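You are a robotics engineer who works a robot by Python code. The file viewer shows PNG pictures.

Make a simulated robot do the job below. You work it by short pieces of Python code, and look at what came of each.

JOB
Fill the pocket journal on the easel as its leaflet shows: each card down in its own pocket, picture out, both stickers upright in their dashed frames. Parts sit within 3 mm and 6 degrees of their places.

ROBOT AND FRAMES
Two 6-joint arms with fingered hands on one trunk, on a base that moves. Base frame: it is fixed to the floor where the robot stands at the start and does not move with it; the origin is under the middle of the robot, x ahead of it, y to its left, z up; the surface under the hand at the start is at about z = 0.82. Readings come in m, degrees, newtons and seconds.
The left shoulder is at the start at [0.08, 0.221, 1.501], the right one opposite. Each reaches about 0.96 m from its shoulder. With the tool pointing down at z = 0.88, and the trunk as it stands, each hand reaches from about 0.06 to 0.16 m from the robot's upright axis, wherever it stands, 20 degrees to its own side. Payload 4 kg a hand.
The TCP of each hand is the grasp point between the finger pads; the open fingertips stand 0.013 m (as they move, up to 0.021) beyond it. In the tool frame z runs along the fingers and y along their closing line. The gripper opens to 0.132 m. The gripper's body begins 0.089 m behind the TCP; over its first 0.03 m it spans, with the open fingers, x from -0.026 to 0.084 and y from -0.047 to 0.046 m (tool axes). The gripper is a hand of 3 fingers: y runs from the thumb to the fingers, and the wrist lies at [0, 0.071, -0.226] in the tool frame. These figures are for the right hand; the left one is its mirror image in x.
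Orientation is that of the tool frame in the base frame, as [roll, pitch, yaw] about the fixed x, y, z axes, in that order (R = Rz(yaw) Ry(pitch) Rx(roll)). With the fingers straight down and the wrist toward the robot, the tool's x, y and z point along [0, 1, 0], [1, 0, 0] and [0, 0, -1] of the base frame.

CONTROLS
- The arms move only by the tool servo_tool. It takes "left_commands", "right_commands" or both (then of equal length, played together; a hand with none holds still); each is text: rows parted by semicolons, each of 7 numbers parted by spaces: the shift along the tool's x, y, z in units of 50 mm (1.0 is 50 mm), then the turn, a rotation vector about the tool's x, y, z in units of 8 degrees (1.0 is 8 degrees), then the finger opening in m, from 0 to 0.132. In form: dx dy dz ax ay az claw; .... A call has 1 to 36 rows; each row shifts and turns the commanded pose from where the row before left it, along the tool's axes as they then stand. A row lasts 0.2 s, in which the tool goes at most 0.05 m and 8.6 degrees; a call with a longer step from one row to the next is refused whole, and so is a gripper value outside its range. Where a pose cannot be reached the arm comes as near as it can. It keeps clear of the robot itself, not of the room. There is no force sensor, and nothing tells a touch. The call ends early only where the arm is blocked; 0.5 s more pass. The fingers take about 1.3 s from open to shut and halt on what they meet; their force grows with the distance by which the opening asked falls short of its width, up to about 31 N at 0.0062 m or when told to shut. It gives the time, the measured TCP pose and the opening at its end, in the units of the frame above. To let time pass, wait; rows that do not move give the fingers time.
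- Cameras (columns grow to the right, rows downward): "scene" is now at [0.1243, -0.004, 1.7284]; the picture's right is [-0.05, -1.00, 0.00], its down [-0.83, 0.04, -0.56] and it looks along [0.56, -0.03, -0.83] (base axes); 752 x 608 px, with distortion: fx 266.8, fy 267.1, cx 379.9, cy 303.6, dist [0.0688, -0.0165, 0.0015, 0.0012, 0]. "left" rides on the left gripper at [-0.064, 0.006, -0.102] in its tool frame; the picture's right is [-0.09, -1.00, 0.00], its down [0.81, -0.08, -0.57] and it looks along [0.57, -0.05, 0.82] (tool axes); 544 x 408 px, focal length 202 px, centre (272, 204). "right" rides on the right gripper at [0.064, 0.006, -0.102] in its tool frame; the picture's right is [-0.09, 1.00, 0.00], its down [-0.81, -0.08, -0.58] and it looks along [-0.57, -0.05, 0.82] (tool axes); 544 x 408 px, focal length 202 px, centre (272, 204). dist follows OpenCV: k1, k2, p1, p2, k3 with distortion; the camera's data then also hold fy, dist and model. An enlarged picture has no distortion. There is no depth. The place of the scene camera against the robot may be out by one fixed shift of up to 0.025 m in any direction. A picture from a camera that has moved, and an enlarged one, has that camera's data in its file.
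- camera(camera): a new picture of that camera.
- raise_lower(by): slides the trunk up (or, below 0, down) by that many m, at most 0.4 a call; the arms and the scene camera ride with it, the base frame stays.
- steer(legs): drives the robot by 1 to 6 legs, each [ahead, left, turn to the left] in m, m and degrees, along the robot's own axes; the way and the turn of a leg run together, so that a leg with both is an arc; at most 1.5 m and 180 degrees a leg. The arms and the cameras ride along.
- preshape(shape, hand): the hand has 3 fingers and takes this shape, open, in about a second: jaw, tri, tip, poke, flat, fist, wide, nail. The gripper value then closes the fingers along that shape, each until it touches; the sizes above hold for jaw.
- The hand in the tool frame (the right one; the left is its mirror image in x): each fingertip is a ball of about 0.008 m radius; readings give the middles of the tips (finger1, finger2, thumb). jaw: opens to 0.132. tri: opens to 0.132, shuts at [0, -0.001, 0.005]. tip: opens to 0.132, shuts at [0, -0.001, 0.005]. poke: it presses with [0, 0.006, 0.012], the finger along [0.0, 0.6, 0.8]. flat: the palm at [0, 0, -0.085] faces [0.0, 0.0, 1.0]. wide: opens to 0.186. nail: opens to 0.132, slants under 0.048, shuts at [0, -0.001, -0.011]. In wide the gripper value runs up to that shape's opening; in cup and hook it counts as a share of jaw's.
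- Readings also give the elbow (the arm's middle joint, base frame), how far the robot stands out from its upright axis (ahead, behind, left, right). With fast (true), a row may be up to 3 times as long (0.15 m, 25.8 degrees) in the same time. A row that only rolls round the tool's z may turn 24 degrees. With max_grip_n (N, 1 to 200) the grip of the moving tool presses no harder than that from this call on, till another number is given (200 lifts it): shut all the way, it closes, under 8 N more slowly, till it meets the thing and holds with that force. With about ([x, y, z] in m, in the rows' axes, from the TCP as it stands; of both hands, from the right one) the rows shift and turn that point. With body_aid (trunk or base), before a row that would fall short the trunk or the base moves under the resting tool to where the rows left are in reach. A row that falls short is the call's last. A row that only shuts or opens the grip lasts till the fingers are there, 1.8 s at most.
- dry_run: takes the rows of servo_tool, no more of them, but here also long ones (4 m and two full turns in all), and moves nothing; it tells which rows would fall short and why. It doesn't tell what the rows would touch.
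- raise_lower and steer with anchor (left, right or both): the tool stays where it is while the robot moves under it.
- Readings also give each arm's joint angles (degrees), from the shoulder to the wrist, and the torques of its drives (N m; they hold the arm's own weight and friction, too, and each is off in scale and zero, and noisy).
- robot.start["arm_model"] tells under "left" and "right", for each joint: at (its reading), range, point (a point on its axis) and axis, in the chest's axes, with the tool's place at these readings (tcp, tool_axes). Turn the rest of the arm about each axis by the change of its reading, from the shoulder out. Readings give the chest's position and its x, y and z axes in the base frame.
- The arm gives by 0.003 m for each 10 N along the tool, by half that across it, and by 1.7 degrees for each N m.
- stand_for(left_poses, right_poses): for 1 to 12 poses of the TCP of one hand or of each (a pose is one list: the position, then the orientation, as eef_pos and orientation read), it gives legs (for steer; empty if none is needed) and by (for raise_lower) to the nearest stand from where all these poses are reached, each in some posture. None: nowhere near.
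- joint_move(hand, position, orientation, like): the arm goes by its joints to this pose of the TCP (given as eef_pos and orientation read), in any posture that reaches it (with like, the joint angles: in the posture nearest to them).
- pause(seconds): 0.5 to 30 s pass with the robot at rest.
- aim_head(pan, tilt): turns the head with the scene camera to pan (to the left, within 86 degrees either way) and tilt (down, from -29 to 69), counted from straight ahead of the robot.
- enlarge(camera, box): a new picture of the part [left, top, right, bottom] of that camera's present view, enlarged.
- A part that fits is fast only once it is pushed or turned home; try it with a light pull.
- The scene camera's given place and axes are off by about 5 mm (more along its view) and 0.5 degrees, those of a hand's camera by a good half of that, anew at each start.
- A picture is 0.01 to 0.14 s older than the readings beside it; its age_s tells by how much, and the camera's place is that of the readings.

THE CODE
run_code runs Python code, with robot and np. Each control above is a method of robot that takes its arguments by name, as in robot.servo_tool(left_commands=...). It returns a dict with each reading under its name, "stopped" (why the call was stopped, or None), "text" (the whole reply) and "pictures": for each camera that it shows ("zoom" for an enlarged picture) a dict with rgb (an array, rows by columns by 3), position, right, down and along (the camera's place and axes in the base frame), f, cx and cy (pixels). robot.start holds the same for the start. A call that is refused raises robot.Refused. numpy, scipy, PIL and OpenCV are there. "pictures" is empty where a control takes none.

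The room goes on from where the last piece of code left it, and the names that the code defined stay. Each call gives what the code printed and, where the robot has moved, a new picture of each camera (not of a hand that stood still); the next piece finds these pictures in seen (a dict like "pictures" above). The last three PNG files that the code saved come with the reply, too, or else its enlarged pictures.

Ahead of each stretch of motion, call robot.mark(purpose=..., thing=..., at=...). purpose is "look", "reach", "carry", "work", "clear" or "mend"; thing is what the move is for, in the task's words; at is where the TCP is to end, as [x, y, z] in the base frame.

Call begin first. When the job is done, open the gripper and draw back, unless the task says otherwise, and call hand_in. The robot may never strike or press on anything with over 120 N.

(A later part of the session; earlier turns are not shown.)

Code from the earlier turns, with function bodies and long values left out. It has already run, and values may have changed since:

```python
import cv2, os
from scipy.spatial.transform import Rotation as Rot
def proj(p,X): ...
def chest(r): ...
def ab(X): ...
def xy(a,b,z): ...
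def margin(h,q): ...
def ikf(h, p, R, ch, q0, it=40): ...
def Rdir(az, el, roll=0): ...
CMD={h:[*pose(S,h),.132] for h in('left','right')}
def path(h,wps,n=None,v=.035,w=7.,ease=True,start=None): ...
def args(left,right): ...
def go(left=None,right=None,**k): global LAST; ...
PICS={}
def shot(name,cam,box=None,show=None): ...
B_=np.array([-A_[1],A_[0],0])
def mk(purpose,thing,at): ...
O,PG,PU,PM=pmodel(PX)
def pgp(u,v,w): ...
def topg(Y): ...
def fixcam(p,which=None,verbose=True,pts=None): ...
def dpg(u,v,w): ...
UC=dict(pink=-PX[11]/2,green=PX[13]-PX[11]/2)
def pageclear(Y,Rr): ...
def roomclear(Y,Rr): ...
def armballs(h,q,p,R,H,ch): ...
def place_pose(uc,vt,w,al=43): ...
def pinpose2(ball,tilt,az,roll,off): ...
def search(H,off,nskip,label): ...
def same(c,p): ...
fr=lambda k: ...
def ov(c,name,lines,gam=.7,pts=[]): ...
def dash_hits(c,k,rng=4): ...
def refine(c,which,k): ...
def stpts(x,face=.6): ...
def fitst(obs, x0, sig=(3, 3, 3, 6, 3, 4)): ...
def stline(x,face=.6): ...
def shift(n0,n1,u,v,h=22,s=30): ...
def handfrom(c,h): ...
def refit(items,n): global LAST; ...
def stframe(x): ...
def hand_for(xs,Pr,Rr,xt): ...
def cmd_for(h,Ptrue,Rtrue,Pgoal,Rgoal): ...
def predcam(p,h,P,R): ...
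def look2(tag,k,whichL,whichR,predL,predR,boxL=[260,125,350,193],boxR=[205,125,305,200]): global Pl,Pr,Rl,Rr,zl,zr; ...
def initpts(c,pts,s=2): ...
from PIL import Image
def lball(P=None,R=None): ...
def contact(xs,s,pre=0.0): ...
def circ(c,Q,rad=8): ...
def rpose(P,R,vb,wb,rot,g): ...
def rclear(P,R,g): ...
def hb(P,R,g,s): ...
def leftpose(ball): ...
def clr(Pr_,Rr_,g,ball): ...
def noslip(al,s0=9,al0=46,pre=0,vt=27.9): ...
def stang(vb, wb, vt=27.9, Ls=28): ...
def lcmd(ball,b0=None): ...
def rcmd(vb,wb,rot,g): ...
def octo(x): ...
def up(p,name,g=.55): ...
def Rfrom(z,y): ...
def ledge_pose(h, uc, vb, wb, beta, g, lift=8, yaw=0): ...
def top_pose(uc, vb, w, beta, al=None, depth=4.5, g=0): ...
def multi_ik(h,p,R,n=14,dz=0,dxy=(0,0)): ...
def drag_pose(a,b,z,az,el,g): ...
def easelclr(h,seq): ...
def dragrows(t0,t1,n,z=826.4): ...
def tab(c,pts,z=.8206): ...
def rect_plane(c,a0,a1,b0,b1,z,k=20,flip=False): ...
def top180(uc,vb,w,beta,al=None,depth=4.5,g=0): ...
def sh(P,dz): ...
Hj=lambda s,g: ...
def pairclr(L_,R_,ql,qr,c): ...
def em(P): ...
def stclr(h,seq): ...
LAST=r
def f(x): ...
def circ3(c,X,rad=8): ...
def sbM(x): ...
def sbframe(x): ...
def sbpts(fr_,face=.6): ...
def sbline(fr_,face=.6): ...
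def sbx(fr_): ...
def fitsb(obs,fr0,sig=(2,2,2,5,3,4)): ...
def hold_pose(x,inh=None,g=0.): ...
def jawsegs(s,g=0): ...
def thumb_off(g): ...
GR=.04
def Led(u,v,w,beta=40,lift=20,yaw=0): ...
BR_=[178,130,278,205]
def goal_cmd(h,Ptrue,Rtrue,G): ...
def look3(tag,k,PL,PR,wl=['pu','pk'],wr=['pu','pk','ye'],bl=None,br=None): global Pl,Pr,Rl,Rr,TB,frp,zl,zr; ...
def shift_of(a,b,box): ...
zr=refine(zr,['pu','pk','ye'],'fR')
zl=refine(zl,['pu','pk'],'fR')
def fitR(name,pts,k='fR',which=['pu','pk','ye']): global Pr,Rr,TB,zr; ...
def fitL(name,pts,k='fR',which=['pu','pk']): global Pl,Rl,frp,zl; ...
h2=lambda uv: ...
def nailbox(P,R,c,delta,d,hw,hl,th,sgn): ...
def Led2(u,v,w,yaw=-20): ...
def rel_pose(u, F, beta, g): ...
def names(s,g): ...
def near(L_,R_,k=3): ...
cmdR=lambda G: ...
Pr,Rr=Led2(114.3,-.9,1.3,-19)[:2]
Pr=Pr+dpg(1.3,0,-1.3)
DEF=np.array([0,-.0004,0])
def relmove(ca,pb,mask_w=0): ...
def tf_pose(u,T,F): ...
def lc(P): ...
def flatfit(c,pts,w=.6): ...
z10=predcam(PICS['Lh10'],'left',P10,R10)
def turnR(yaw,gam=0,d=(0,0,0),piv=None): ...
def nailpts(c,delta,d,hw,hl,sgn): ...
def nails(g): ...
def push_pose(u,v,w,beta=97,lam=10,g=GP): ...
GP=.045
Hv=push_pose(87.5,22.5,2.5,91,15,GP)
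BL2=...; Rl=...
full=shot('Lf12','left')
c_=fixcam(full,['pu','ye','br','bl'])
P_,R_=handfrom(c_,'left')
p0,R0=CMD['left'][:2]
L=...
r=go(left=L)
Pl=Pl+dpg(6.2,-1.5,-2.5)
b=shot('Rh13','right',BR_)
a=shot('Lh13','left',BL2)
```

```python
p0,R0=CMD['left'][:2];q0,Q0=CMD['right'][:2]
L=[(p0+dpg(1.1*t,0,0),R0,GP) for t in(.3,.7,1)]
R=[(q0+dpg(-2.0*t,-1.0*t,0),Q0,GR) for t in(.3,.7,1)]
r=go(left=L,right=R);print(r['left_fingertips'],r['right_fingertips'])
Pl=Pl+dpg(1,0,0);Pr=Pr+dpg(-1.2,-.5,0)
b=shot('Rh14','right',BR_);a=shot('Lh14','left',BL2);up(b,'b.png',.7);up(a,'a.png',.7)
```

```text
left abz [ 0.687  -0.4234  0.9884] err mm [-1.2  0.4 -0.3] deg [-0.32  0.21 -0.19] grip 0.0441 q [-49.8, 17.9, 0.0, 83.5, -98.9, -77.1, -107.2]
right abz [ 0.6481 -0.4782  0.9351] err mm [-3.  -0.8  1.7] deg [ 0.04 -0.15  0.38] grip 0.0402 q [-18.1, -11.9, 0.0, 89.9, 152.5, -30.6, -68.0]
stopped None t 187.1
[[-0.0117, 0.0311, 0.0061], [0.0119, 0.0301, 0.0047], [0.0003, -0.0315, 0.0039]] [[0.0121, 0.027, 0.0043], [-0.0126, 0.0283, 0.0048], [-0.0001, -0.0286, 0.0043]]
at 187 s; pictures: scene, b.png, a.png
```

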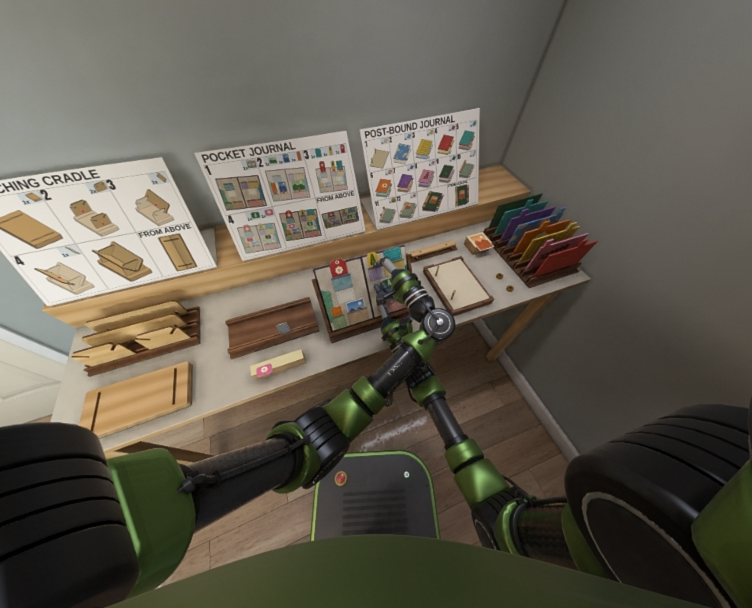

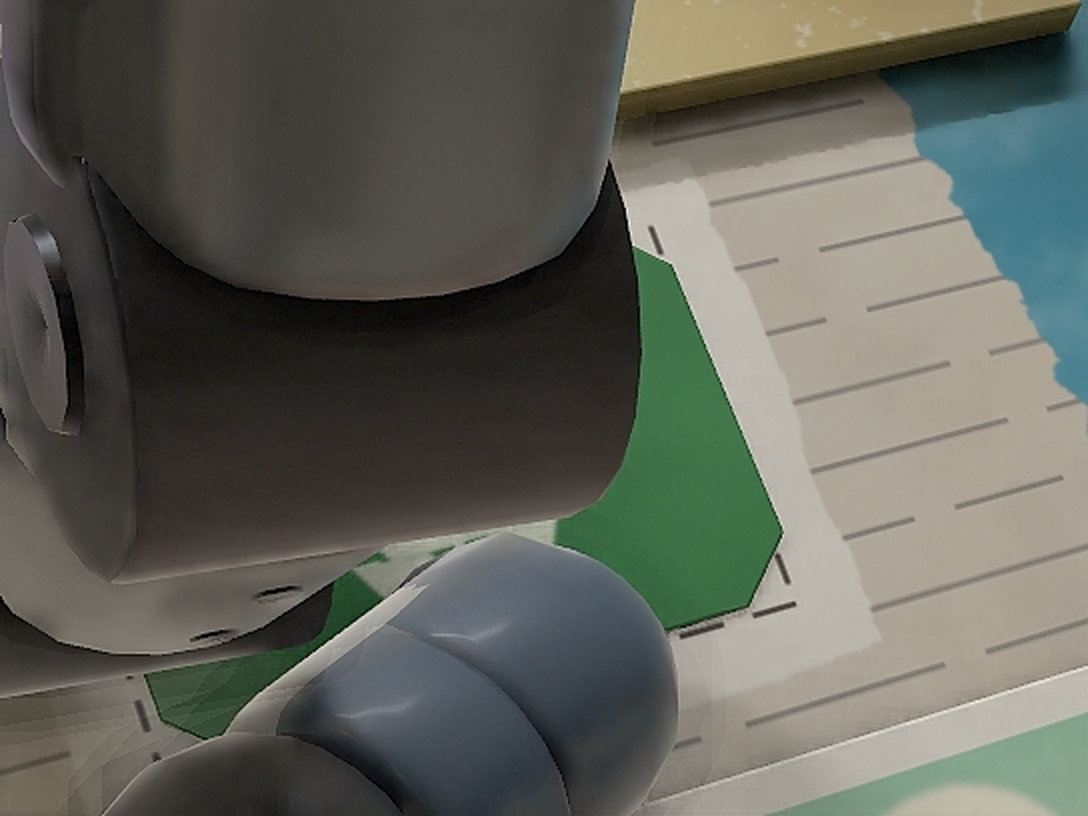

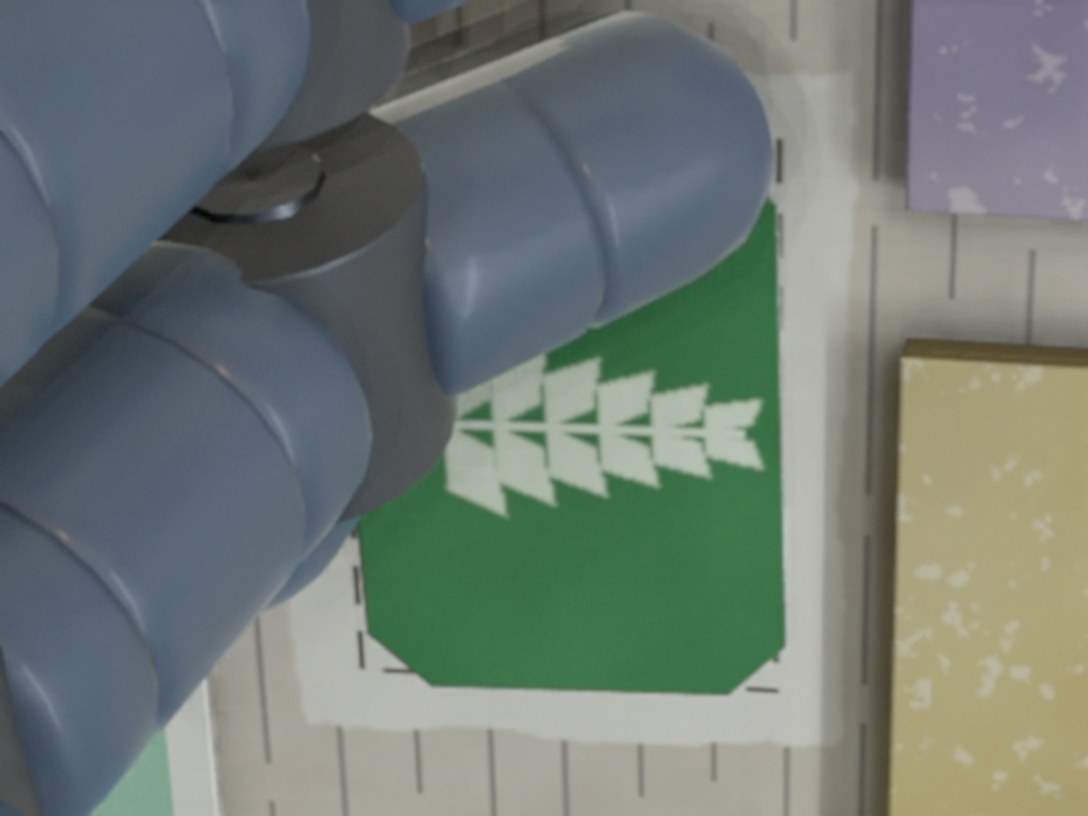

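```python
fitL('Lh14',{'fRBR':(362,669),'fRTR':(778,691)},which=['pu','ye']);fitR('Rh14',{'fRBR':(795,604),'fRTR':(649,227)},which=['ye','pk'])
x=flatfit(zl,dict(TL=(775,204),TR=(784,648),UR=(728,693),LR=(432,685),BR=(368,633)))
x=flatfit(zr,dict(UR=(672,265),LR=(783,531),BR=(749,605),LL=(161,720)))
pu_=topg(Pl+Rl@(nails(.046)['Fp'][0]+[0,-.0003,0]));print('pusher',pu_.round(2),'ledge',topg(Pr+Rr@(nails(GR)['T'][1]+DEF)).round(2))
Gn=(Pr,Rr,GR)
for u,v,beta,lam in[(104,21,91,15),(112,21,91,12),(114,22,91,10),(118,22,92,6),(131.5,22,93,0),(131.5,22,92,0)]:
    P=push_pose(u,v,.6,beta,lam,GP);Y,ra=hb(*P,-1);N=nails(GP)
    print(u,v,beta,lam,'balls',pageclear(Y,ra).min().round(1),{k:pageclear(P[0]+q@P[1].T,np.zeros(4)).min().round(1) for k,q in N.items()},near(P,Gn,2))
```

```text
refine [ 0.   0.1 -0. ] [-0.02  0.01 -0.01] 39 9
sticker by hand [ 74.92  55.03  -6.88  98.37  -5.04 -13.89]
refine [-0.8  0.1  0. ] [ 0.08  0.08 -0.01] 22 15
thumb (rigid) [114.14  -4.34  10.85]
{'TL': [98.4, 27.6], 'TR': [130.7, 28.6], 'UR': [134.5, 24.8], 'LR': [135.1, 4.8], 'BR': [131.2, 0.7]}
centre [114.87  14.16] turn 1.69 res 0.28
{'UR': [134.7, 24.5], 'LR': [135.2, 4.5], 'BR': [131.2, 0.3], 'LL': [94.9, 3.4]}
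centre [114.88  13.94] turn 1.43 res 0.21
pusher [95.   20.64 -0.28] ledge [114.41  -0.24  -1.21]
104 21 91 15 balls 3.0 {'Fp': np.float64(0.6), 'Fm': np.float64(6.8), 'T': np.float64(5.7)} [(('fb1', 'th1'), 2.9), (('fb2', 'th1'), 2.9)]
112 21 91 12 balls 2.3 {'Fp': np.float64(0.6), 'Fm': np.float64(5.6), 'T': np.float64(5.1)} [(('fb1', 'th1'), 2.9), (('fb2', 'th1'), 2.9)]
114 22 91 10 balls 2.5 {'Fp': np.float64(0.6), 'Fm': np.float64(4.8), 'T': np.float64(4.7)} [(('fb1', 'th1'), 3.5), (('fb2', 'th1'), 3.5)]
118 22 92 6 balls 3.2 {'Fp': np.float64(0.6), 'Fm': np.float64(3.1), 'T': np.float64(5.1)} [(('fb1', 'th1'), 3.0), (('fb2', 'th1'), 3.0)]
131.5 22 93 0 balls 1.5 {'Fp': np.float64(0.6), 'Fm': np.float64(0.6), 'T': np.float64(5.1)} [(('fa1', 'th1'), 3.2), (('fa2', 'th1'), 3.2)]
131.5 22 92 0 balls 0.7 {'Fp': np.float64(0.6), 'Fm': np.float64(0.6), 'T': np.float64(4.0)} [(('fa1', 'th1'), 3.7), (('fa2', 'th1'), 3.7)]
at 187 s; pictures: none, as the robot has not moved
```

```python
def press_pose(u,v,w,beta=94,g=GP): return push_pose(u+17.2,v,w,beta,0,g)
seq=[push_pose(94.2,21,.2,91,15,GP),push_pose(94,21.5,3.5,91,15,GP)]
seq+=path('left',[push_pose(112,24,7,92.5,7,GP),press_pose(114.5,22.3,4)],start=seq[-1],n=6)
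seq+=[press_pose(114.5,22,w) for w in(2.2,.8,-.5,-1.8,-1.8,-1.8)]
for P in seq:
    Y,ra=hb(*P,-1);N=nails(P[2]);print(topg(P[0]+P[1]@N['Fp'][0]).round(1),pageclear(Y,ra).min().round(1),pageclear(P[0]+N['T']@P[1].T,np.zeros(4)).min().round(1),near(P,Gn,2))
L=[lc(P) for P in seq];print((PG.T@(L[0][0]-CMD['left'][0])*1000).round(1))
t=robot.dry_run(**args(L,None))['text'];print(t[:60])
```

```text
[94.2 21.   0.2] 2.6 5.3 [(('fb1', 'th1'), 4.7), (('fb2', 'th1'), 4.7)]
[94.  21.5  3.5] 5.8 8.6 [(('fb1', 'th1'), 6.9), (('fb1', 'th2'), 6.9)]
[95.9 22.   4.3] 6.7 9.4 [(('fb1', 'th1'), 7.2), (('fb2', 'th1'), 7.2)]
[101.9  23.2   5.9] 8.5 11.1 [(('fb1', 'th1'), 8.1), (('fb2', 'th1'), 8.1)]
[110.8  24.    6.9] 9.4 12.2 [(('fb1', 'th1'), 8.6), (('fb2', 'th1'), 8.6)]
[120.7  23.7   6.5] 8.8 11.9 [(('fb1', 'th1'), 7.5), (('fb2', 'th1'), 8.3)]
[128.9  22.7   4.7] 6.5 10.4 [(('fa1', 'th1'), 6.2), (('fa2', 'th1'), 6.2)]
[131.7  22.3   4. ] 5.6 9.7 [(('fa1', 'th1'), 4.7), (('fa2', 'th1'), 4.7)]
[131.7  22.    2.2] 3.8 7.9 [(('fa1', 'th1'), 3.4), (('fa2', 'th1'), 3.4)]
[131.7  22.    0.8] 2.5 6.5 [(('fa1', 'th1'), 2.7), (('fa2', 'th1'), 2.7)]
[131.7  22.   -0.5] 1.3 5.2 [(('fa1', 'th1'), 2.1), (('fa2', 'th1'), 2.1)]
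[131.7  22.   -1.8] 0.2 3.9 [(('fa1', 'th1'), 1.4), (('fa2', 'th1'), 1.4)]
[131.7  22.   -1.8] 0.2 3.9 [(('fa1', 'th1'), 1.4), (('fa2', 'th1'), 1.4)]
[131.7  22.   -1.8] 0.2 3.9 [(('fa1', 'th1'), 1.4), (('fa2', 'th1'), 1.4)]
[-1.   0.   1.3]
every row is in reach
left fingertips at the last pose, as n
at 187 s; pictures: scene
```

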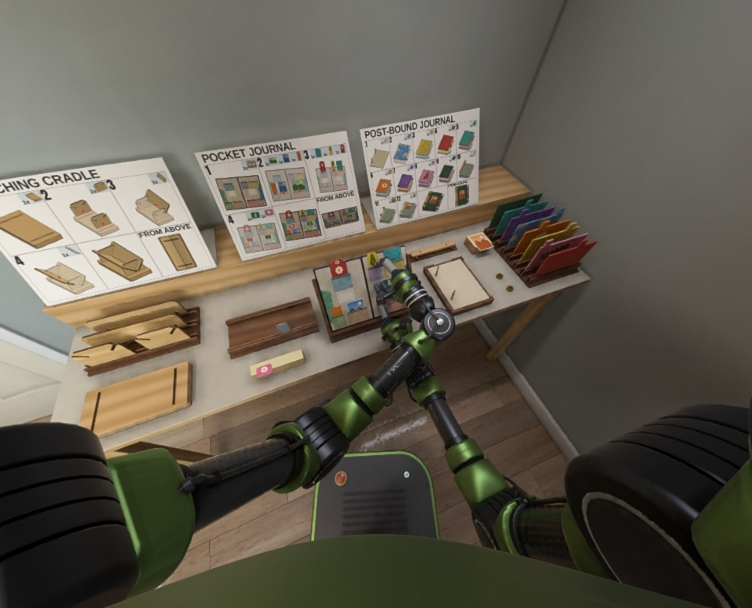

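```python
mk('work','green fern sticker',L[-1][0]);Lrest=L[9:]
r=go(left=L[:9]);Pl,Rl=seq[8][:2]
c=predcam(shot('L_','left'),'left',Pl,Rl);uv=proj(c,pgp(114,14,0))[0];BL2=[int(uv[0])-52,int(uv[1])-39,int(uv[0])+52,int(uv[1])+39]
a=shot('Lh15','left',BL2);up(a,'a.png',.7)
```

```text
left abz [ 0.6857 -0.4544  0.9903] err mm [-2.1  1.1  1. ] deg [-0.24  0.22 -0.29] grip 0.0435 q [-49.5, 13.4, 0.0, 88.4, -99.6, -65.2, -97.1]
stopped None t 189.3
at 189 s; pictures: scene, left, a.png
```

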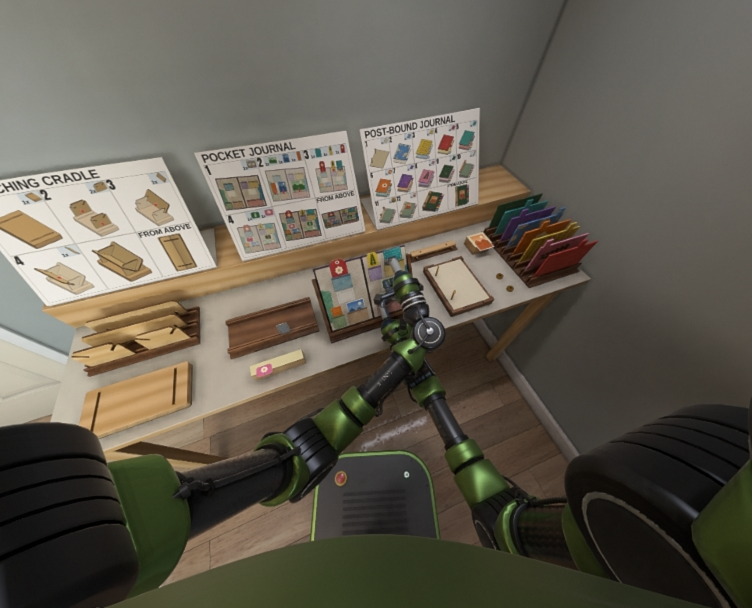

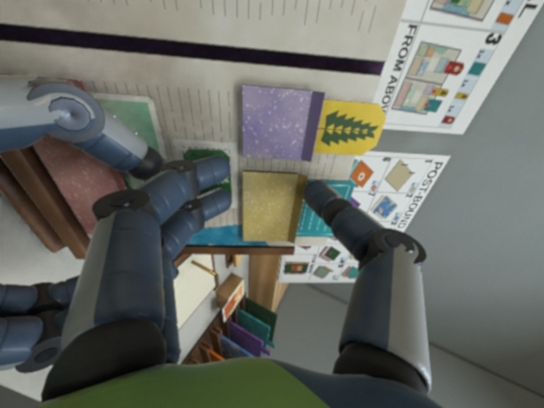

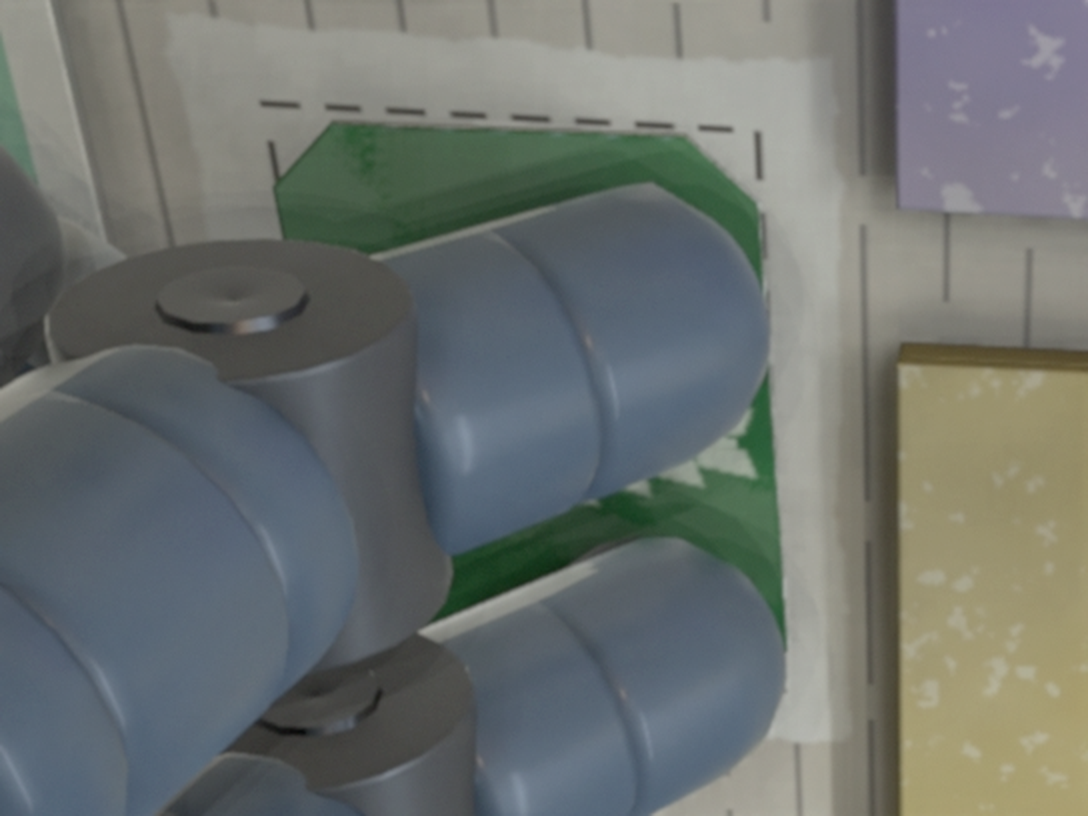

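```python
fitL('Lh15',{'fRBL':(262,103),'fRTL':(759,131)},which=['pu','ye']);x=flatfit(zl,dict(BL=(276,188),LL=(333,122),UL=(685,135),TL=(758,204)))
tq0=np.array(LAST['left_joint torques'])
L=[lc(press_pose(114.5,22,w)) for w in(.8,-.6,-1.8,-2.4,-2.4,-2.4)]
r=go(left=L);print(r['left_fingertips'],np.array(r['left_joint torques'])-tq0)
a=shot('Lh16','left',BL2);up(a,'a.png',.7)
```

```text
refine [ 0.3 -0.3 -0.4] [ 0.26  0.01 -0.08] 40 32
sticker by hand [113.88  56.89  -8.73 102.54  -2.98   0.82]
{'BL': [98.8, 0.0], 'LL': [94.6, 3.9], 'UL': [94.2, 23.7], 'TL': [98.3, 27.7]}
centre [114.47  14.17] turn 1.09 res 0.15
left abz [ 0.688  -0.455   0.9902] err mm [-3.6  0.   3.2] deg [-0.33  0.5  -0.29] grip 0.0444 q [-49.3, 13.6, 0.0, 88.1, -99.3, -65.0, -97.2]
stopped None t 191.1
[[-0.0118, 0.0312, 0.0049], [0.012, 0.0295, 0.0053], [0.0003, -0.0315, 0.0039]] [ 1.76  0.33 -0.13 -1.18  0.4   0.27  0.08]
at 191 s; pictures: scene, a.png
```

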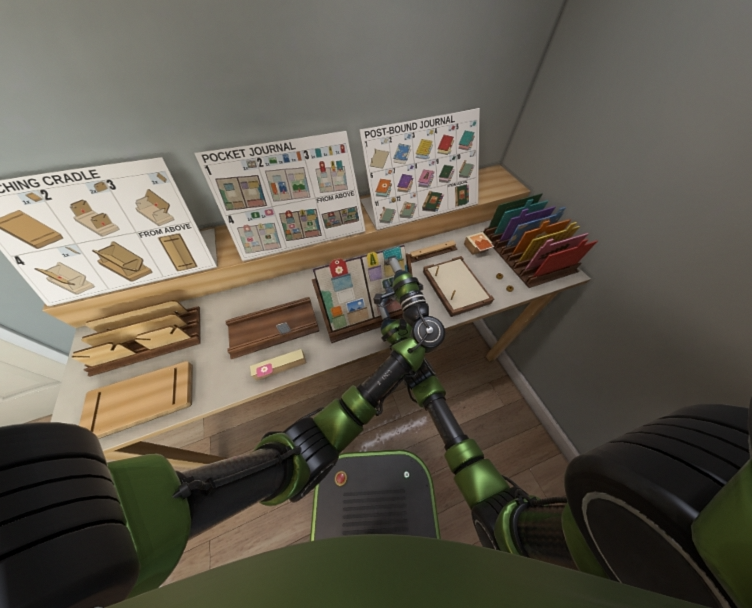

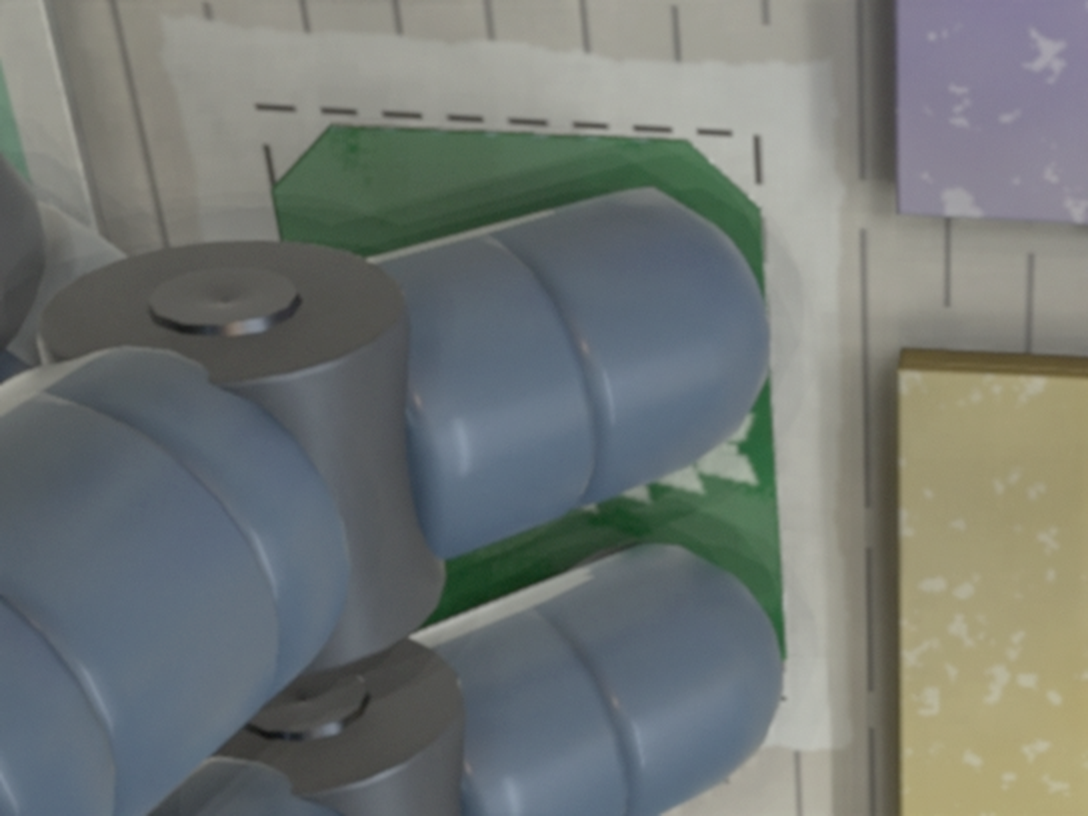

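```python
L=[lc(press_pose(114.5,22,w)) for w in(-3.2,-4,-4,-4,-2,1,4.5)]+[lc(press_pose(114.5,v,w)) for v,w in((23.5,9),(26,13),(27,15))]
q0,Q0=CMD['right'][:2]
R=[tuple(CMD['right'])]*8+[(q0+dpg(0,dv,dw),Q0,GR) for dv,dw in((-.8,.3),(-2.2,.5),(-3,.5),(-3,.5),(-3,.5))]
r=go(left=L,right=R);print(r['left_fingertips'],r['right_fingertips'])
Pl,Rl=press_pose(114.5,27,15)[:2];Pr=Pr+dpg(0,-2.5,0)
c=predcam(shot('L_','left'),'left',Pl,Rl);uv=proj(c,pgp(114,10,0))[0];BL2=[int(uv[0])-52,int(uv[1])-39,int(uv[0])+52,int(uv[1])+39]
a=shot('Lh17','left',BL2);up(a,'a.png',.7);b=shot('Rh17','right',BR_);up(b,'b.png',.7)
```

```text
left abz [ 0.679  -0.4549  1.    ] err mm [-0.2  1.3 -0. ] deg [-0.31  0.09 -0.39] grip 0.043 q [-50.6, 13.1, 0.0, 90.5, -98.9, -65.9, -99.3]
right abz [ 0.6472 -0.4767  0.933 ] err mm [-2.4  0.9  1.9] deg [-0.03 -0.36  0.57] grip 0.041 q [-18.1, -12.0, 0.0, 89.6, 152.8, -31.2, -68.4]
stopped None t 194.0
[[-0.012, 0.0311, 0.0056], [0.0122, 0.0302, 0.005], [0.0003, -0.0315, 0.0039]] [[0.0121, 0.027, 0.0043], [-0.0126, 0.0283, 0.0048], [-0.0003, -0.0306, 0.0038]]
at 194 s; pictures: scene, left, a.png, b.png
```

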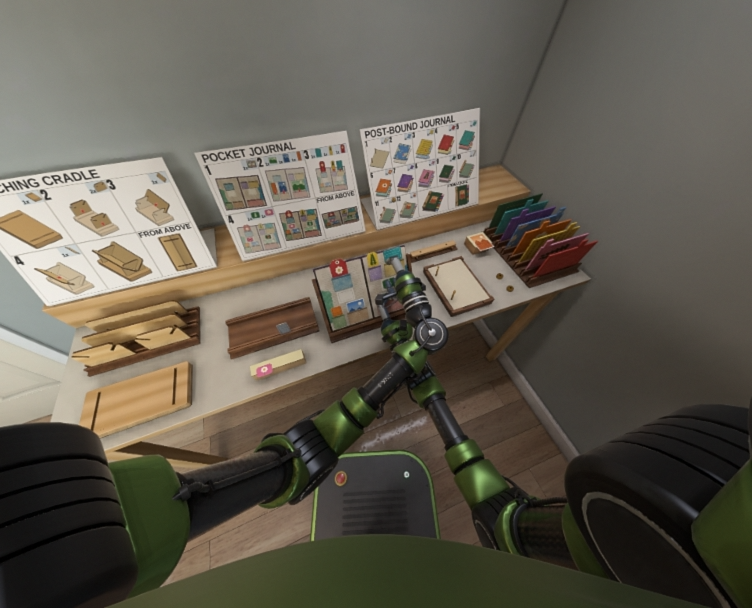

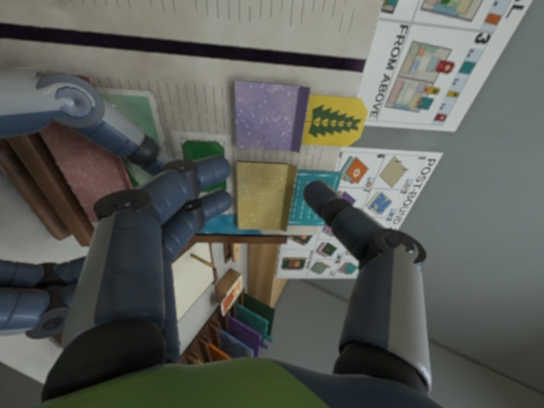

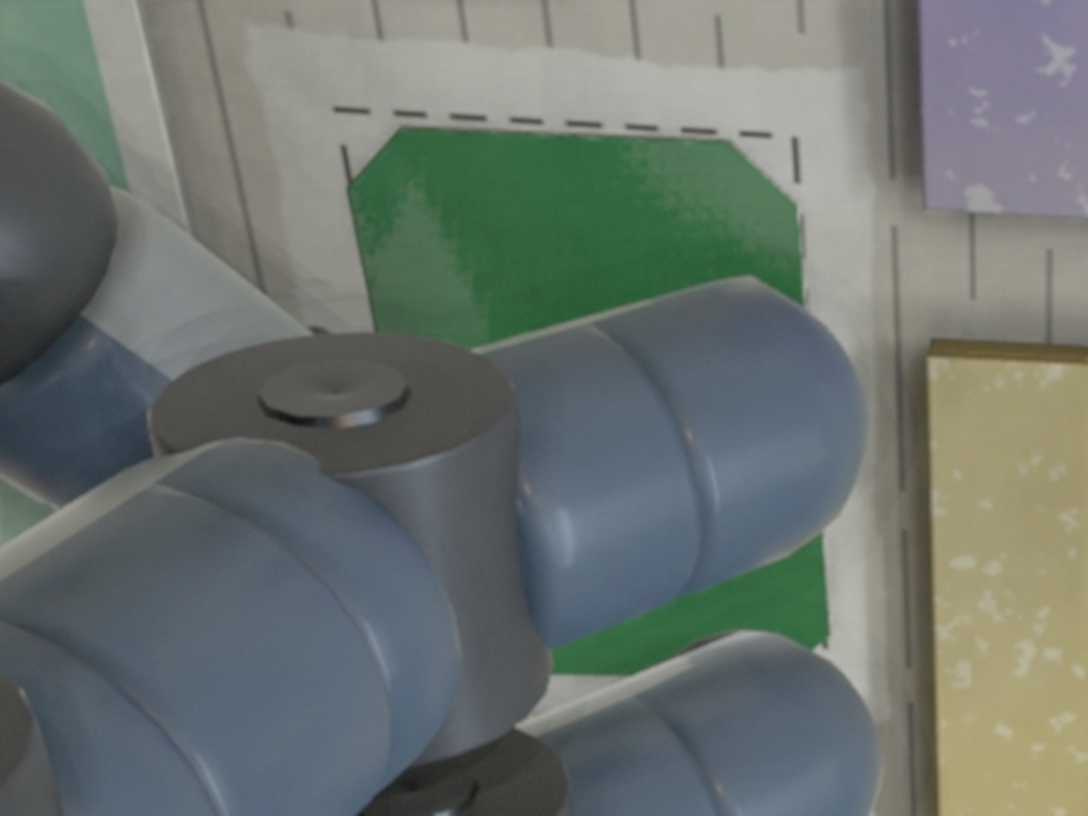

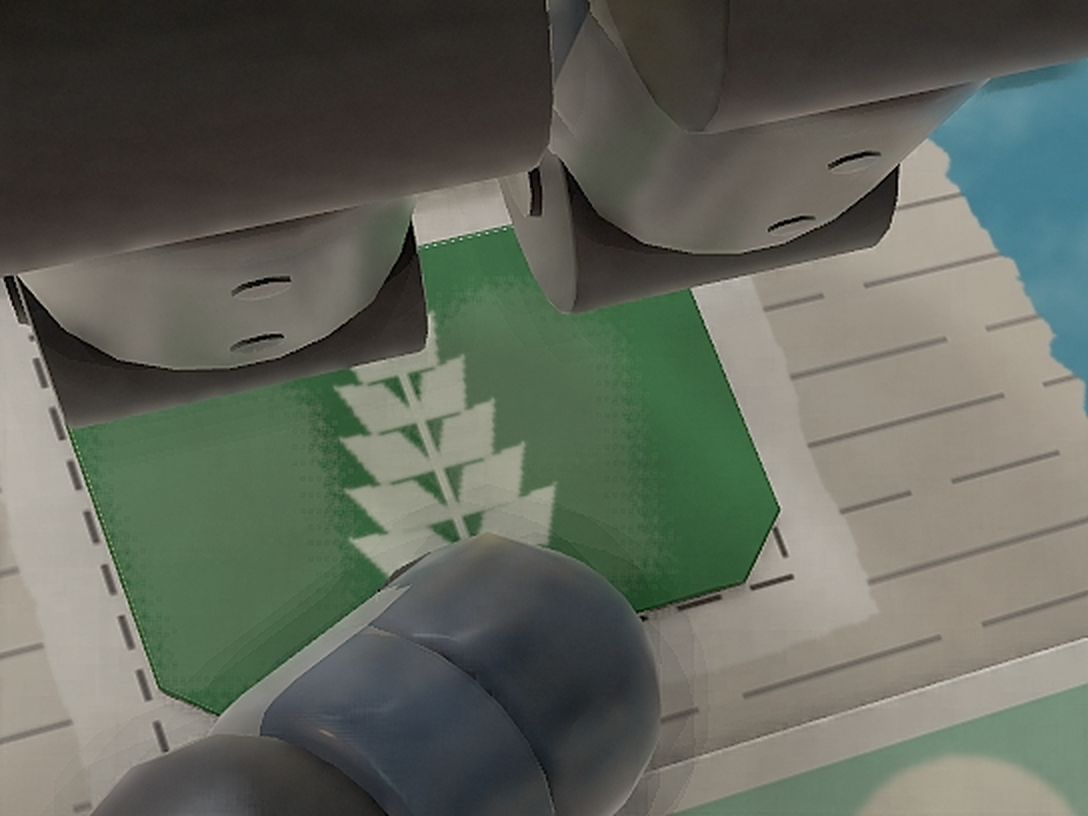

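```python
fitL('Lh17',{'fRBL':(335,109),'fRTL':(796,137)},which=['pu','ye']);fitR('Rh17',{'fRBR':(793,577),'fRBL':(167,756)},which=['ye','pk'])
x=flatfit(zl,dict(BL=(349,190),LL=(401,128),UL=(728,141),TL=(797,205),TR=(829,635)))
x=flatfit(zr,dict(LR=(780,510),BR=(746,581),LL=(161,688)))
s=shift_of(PICS['Rh14'],PICS['Rh17'],(150,330,270,392));print(s)
print('ledge',topg(Pr+Rr@(nails(GR)['T'][1]+DEF+[0,s[0]/8200,0])).round(2),'(was 114.4 -0.24)')
```

```text
refine [ 0.3 -0.3 -0.3] [ 0.26  0.01 -0.09] 38 31
sticker by hand [114.51  61.84   4.49 102.54  -2.98   0.84]
refine [-0.1  0.1 -0.1] [-0.28  0.01  0.02] 1 36
thumb (rigid) [113.48  -6.25  11.62]
{'BL': [98.8, 0.1], 'LL': [94.7, 3.9], 'UL': [94.3, 23.8], 'TL': [98.2, 27.9], 'TR': [130.3, 28.4]}
centre [114.51  14.21] turn 1.02 res 0.15
{'LR': [135.1, 4.4], 'BR': [131.2, 0.3], 'LL': [94.8, 3.6]}
centre [114.82  13.96] turn 1.17 res 0.2
(np.float64(-11.51), np.float64(9.51), 0.782)
ledge [112.51  -1.75  -0.93] (was 114.4 -0.24)
at 194 s; pictures: none, as the robot has not moved
```

```python
PrN,RrN,PlN,RlN=Pr,Rr,Pl,Rl
def nail_outline(P,R,c,delta,d,hw,hl,th,sgn,off=0):
    a=np.radians(delta);n=np.array([0,sgn*np.sin(a),np.cos(a)]);t=np.array([0,-sgn*np.cos(a),np.sin(a)]);ex=np.array([1.,0,0]);o=[]
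    ph=np.linspace(0,2*np.pi,33);sx=np.sign(np.cos(ph))*np.abs(np.cos(ph))**.55;sy=np.sign(np.sin(ph))*np.abs(np.sin(ph))**.55
    return [[P+R@(np.array(c)+n*dd+ex*i*hw+t*(j*hl+off))/1000 for i,j in zip(sx,sy)] for dd in(d,d-th)]
Pr,Rr=PrN+dpg(1.9,2.7,0),RrN;fitR('Rh10',{'fRBR':(779,623),'fRTL':(7,383)});Pr10,Rr10=Pr,Rr
Pl,Rl=Hv[:2];fitL('Lh12',{'fRBR':(357,738),'fRTR':(761,758)},which=['pu','ye']);z12=zl
Pr,Rr,Pl,Rl=PrN,RrN,PlN,RlN
rows_=[]
for c,box in((z10,(140,205,265,335)),(z12,(120,225,245,355))):
    ims=[]
    for dl in(42,48,54):
        im=cv2.resize((255*(c['rgb'][box[1]:box[3],box[0]:box[2]]/255.)**.6).astype(np.uint8),None,fx=4,fy=4,interpolation=cv2.INTER_CUBIC)
        Pq_=Pr10+dpg(0,0,-.3)
        for ln_ in nail_outline(Pq_,Rr10,[0,-29.4,4],dl,10.3,5.4,4,1.8,-1)+circ3(c,Pq_+Rr10@np.array([0,-.0294,.004]),9):
            uv=(proj(c,np.array(ln_))-box[:2]+.5)*4;cv2.polylines(im,[uv.round().astype(np.int32)],False,(255,0,255),1)
        ims.append(im)
    rows_.append(np.hstack(ims))
Image.fromarray(np.vstack(rows_)).save('a.png')
```

```text
refine [-0.  -0.  -0.1] [ 0.01 -0.02 -0.  ] 11 35
thumb (rigid) [115.5   -3.47  11.89]
refine [-0.5  0.5  0.6] [-0.01  0.03 -0.06] 41 34
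sticker by hand [ 67.25  56.79  -3.64  98.41  -5.07 -13.96]
at 194 s; pictures: a.png
```

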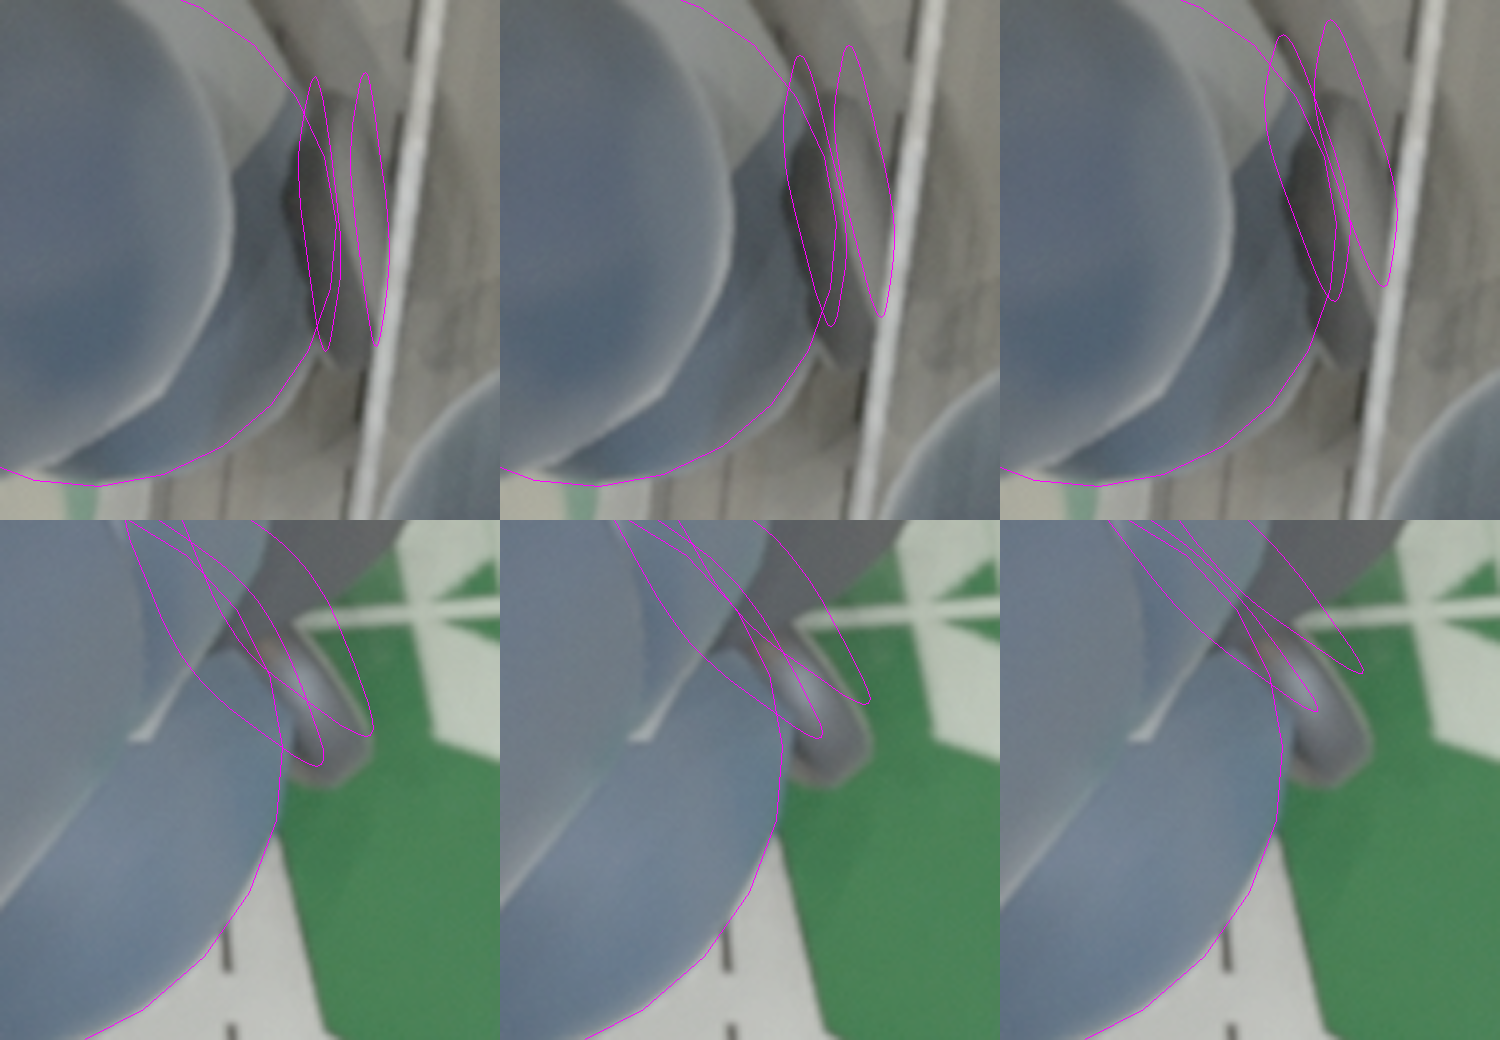

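```python
ch=chest(LAST);ch0=(ch[0]+B_*.161,ch[1])
UP=UC['pink']
LP=np.array([-5.4,-29-3.9,4+10.7])/1000
RLED=Led(0,0,0,yaw=-19)[1]
def Led3(u,v,w): return pgp(u,v,w)-RLED@LP,RLED,GR
Rpick=Rdir(0,-18);Ltop=top180(UP,2,0,43,51)
ang=lambda A,B: np.degrees(Rot.from_matrix(A.T@B).magnitude())
def ho_poses(pos,az,el,roll):
    Rr_=Rdir(az,el,roll);z=Rr_[:,2];y=Rr_[:,1];a=np.radians(6)
    up_=z*np.cos(a)-y*np.sin(a);n=y*np.cos(a)+z*np.sin(a);Rl_=Rfrom(-up_*np.cos(.06)+n*np.sin(.06),n)
    return (pos+up_*.014-Rl_[:,2]*0+up_*.002,Rl_,.016),(pos-up_*.016,Rr_,0.)
qL=np.array([-40,26,0,94,-44,-86,-133.]);qR=np.array([-45,-8,0,108,0,-77,30.])
res=[]
for pos in[xy(.56,-.15,1.0),xy(.56,-.22,1.02),xy(.58,-.1,.98)]:
  for az in(20,40,60,80):
    for el in(-10,10,25,40):
      for roll in(-90,-60,-30,0,30,60):
        Lh,Rh=ho_poses(pos,az,el,roll)
        cost=ang(Rpick,Rh[1])+ang(Rh[1],RLED)+ang(Rl,Lh[1])+ang(Lh[1],Ltop[1])
        if cost>420: continue
        ql,e1=ikf('left',*Lh[:2],ch0,qL,25);
        if e1>1 or margin('left',ql)<6: continue
        qr,e2=ikf('right',*Rh[:2],ch0,qR,25)
        if e2>1 or margin('right',qr)<6: continue
        Yl,rl_=armballs('left',ql,*Lh[:2],Hj(-1,.016),ch0);Yr,rr_=armballs('right',qr,*Rh[:2],Hj(1,0),ch0)
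        cl_=min(roomclear(Yl,rl_)[0].min(),roomclear(Yr,rr_)[0].min(),pageclear(Yl,rl_).min())
        res.append((round(cost),(ab(pos)*1000).round().tolist(),az,el,roll,round(margin('left',ql)),round(margin('right',qr)),round(cl_),ql.round().astype(int).tolist(),qr.round().astype(int).tolist()))
for x in sorted(res)[:14]: print(x)
print(multi_ik('right',*Led3(UP,0,0)[:2],dxy=(B_*.161)[:2]),multi_ik('left',*Ltop[:2],dxy=(B_*.161)[:2]))
```

```text
(386, [560.0, -220.0, 1020.0], 60, 40, -60, 15, 52, 37, [-10, 13, 0, 118, 31, -100, -126], [1, -14, 0, 95, -63, 49, 22])
(386, [560.0, -150.0, 1000.0], 60, 40, -60, 13, 51, 37, [-1, 8, 0, 122, 36, -102, -133], [-14, -15, 0, 93, -49, 39, 7])
(386, [580.0, -100.0, 980.0], 60, 40, -60, 12, 55, 23, [8, 7, 0, 119, 39, -103, -140], [-24, -11, 0, 86, -34, 35, -9])
(388, [560.0, -220.0, 1020.0], 80, 40, -60, 18, 25, 37, [-13, 5, 0, 129, 18, -96, -109], [4, -3, 0, 85, 108, -70, -147])
(388, [560.0, -150.0, 1000.0], 80, 40, -60, 15, 18, 28, [-2, -1, 0, 132, 24, -96, -118], [-7, -5, 0, 84, 113, -61, -154])
(388, [580.0, -100.0, 980.0], 80, 40, -60, 18, 60, 1, [8, -2, 0, 129, 30, -96, -126], [-16, -2, 0, 77, -61, 55, 17])
(396, [560.0, -220.0, 1020.0], 40, 40, -60, 9, 44, 37, [-10, 21, 0, 106, 40, -106, -141], [-11, -22, 0, 102, -26, 27, -16])
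(399, [560.0, -220.0, 1020.0], 80, 40, -90, 18, 50, 32, [-12, 3, 0, 129, 27, -81, -137], [1, -3, 0, 81, -49, 65, -4])
(399, [560.0, -150.0, 1000.0], 80, 40, -90, 15, 56, 18, [0, -3, 0, 132, 36, -83, -146], [-11, -5, 0, 79, -40, 59, -16])
(399, [580.0, -100.0, 980.0], 80, 40, -90, 17, 57, -11, [10, -4, 0, 129, 42, -85, -155], [-20, -1, 0, 71, -32, 58, -27])
(408, [560.0, -220.0, 1020.0], 60, 25, -30, 9, 39, 37, [-5, 11, 0, 112, 40, -106, -100], [8, -12, 0, 108, 76, -69, -107])
[(53, [-13, -11, 0, 89, -34, 33, 119]), (18, [-13, -11, 0, 89, 146, -33, -61])] [(30, [-41, 29, 0, 88, -44, -85, -130]), (28, [-41, 29, 0, 88, 136, 85, 50])]
at 194 s; pictures: none, as the robot has not moved
```

```python
res=[]
for pos in[xy(.59,-.22,1.05),xy(.59,-.17,1.04),xy(.59,-.26,1.06)]:
  for az in(55,65,75,85):
    for el in(25,33,40):
      for roll in(-70,-55,-40,-25):
        Lh,Rh=ho_poses(pos,az,el,roll)
        cost=ang(Rpick,Rh[1])+ang(Rh[1],RLED)+ang(Rl,Lh[1])+ang(Lh[1],Ltop[1])
        if cost>425: continue
        ql,e1=ikf('left',*Lh[:2],ch0,qL,25)
        if e1>1 or margin('left',ql)<10: continue
        qr,e2=ikf('right',*Rh[:2],ch0,np.array([0,-12,0,100,90,-65,-120.]),25)
        if e2>1 or margin('right',qr)<10: continue
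        Yl,rl_=armballs('left',ql,*Lh[:2],Hj(-1,.016),ch0);Yr,rr_=armballs('right',qr,*Rh[:2],Hj(1,0),ch0)
        cl_=min(roomclear(Yl,rl_)[0].min(),roomclear(Yr,rr_)[0].min(),pageclear(Yl,rl_).min())
        res.append((round(cost),(ab(pos)*1000).round().tolist(),az,el,roll,round(margin('left',ql)),round(margin('right',qr)),round(cl_),ql.round().astype(int).tolist(),qr.round().astype(int).tolist()))
for x in sorted(res)[:16]: print(x)
```

```text
(383, [590.0, -260.0, 1060.0], 55, 40, -55, 10, 30, 37, [-13, 25, 0, 108, 31, -105, -122], [5, -11, 0, 100, 107, -47, -142])
(383, [590.0, -260.0, 1060.0], 65, 40, -55, 12, 35, 37, [-13, 21, 0, 115, 26, -103, -114], [7, -5, 0, 95, 104, -59, -137])
(383, [590.0, -220.0, 1050.0], 65, 40, -55, 10, 31, 37, [-9, 18, 0, 118, 28, -105, -117], [1, -7, 0, 95, 106, -53, -141])
(386, [590.0, -260.0, 1060.0], 75, 40, -55, 13, 37, 37, [-15, 17, 0, 120, 19, -102, -106], [8, 1, 0, 89, 103, -69, -135])
(386, [590.0, -220.0, 1050.0], 75, 40, -55, 12, 34, 37, [-10, 14, 0, 124, 22, -103, -109], [3, -2, 0, 90, 104, -64, -138])
(386, [590.0, -170.0, 1040.0], 75, 40, -55, 10, 30, 37, [-3, 10, 0, 127, 26, -105, -114], [-5, -4, 0, 90, 107, -57, -142])
(389, [590.0, -260.0, 1060.0], 75, 40, -70, 20, 20, 37, [-14, 16, 0, 121, 22, -95, -119], [7, -1, 0, 88, 113, -63, -152])
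(389, [590.0, -220.0, 1050.0], 75, 40, -70, 19, 15, 37, [-9, 13, 0, 124, 26, -96, -122], [1, -3, 0, 89, 115, -58, -157])
(390, [590.0, -260.0, 1060.0], 85, 40, -70, 21, 23, 37, [-17, 13, 0, 126, 14, -94, -110], [7, 5, 0, 81, 111, -73, -149])
(390, [590.0, -220.0, 1050.0], 85, 40, -70, 18, 19, 37, [-12, 9, 0, 129, 17, -94, -114], [2, 3, 0, 82, 112, -69, -153])
(390, [590.0, -170.0, 1040.0], 85, 40, -70, 15, 15, 34, [-4, 5, 0, 132, 23, -95, -119], [-5, 1, 0, 83, 115, -63, -157])
(392, [590.0, -260.0, 1060.0], 65, 40, -70, 19, 14, 37, [-13, 20, 0, 115, 30, -96, -127], [5, -6, 0, 94, 116, -53, -158])
(392, [590.0, -260.0, 1060.0], 85, 40, -55, 13, 36, 37, [-17, 14, 0, 125, 12, -102, -97], [8, 7, 0, 82, 103, -79, -134])
(392, [590.0, -220.0, 1050.0], 85, 40, -55, 13, 36, 37, [-12, 10, 0, 129, 15, -102, -101], [3, 4, 0, 83, 103, -75, -136])
(392, [590.0, -170.0, 1040.0], 85, 40, -55, 12, 33, 37, [-5, 6, 0, 132, 19, -103, -106], [-4, 2, 0, 84, 105, -68, -139])
(398, [590.0, -260.0, 1060.0], 55, 33, -55, 14, 38, 37, [-10, 23, 0, 107, 38, -101, -121], [7, -11, 0, 105, 94, -48, -134])
at 194 s; pictures: none, as the robot has not moved
```

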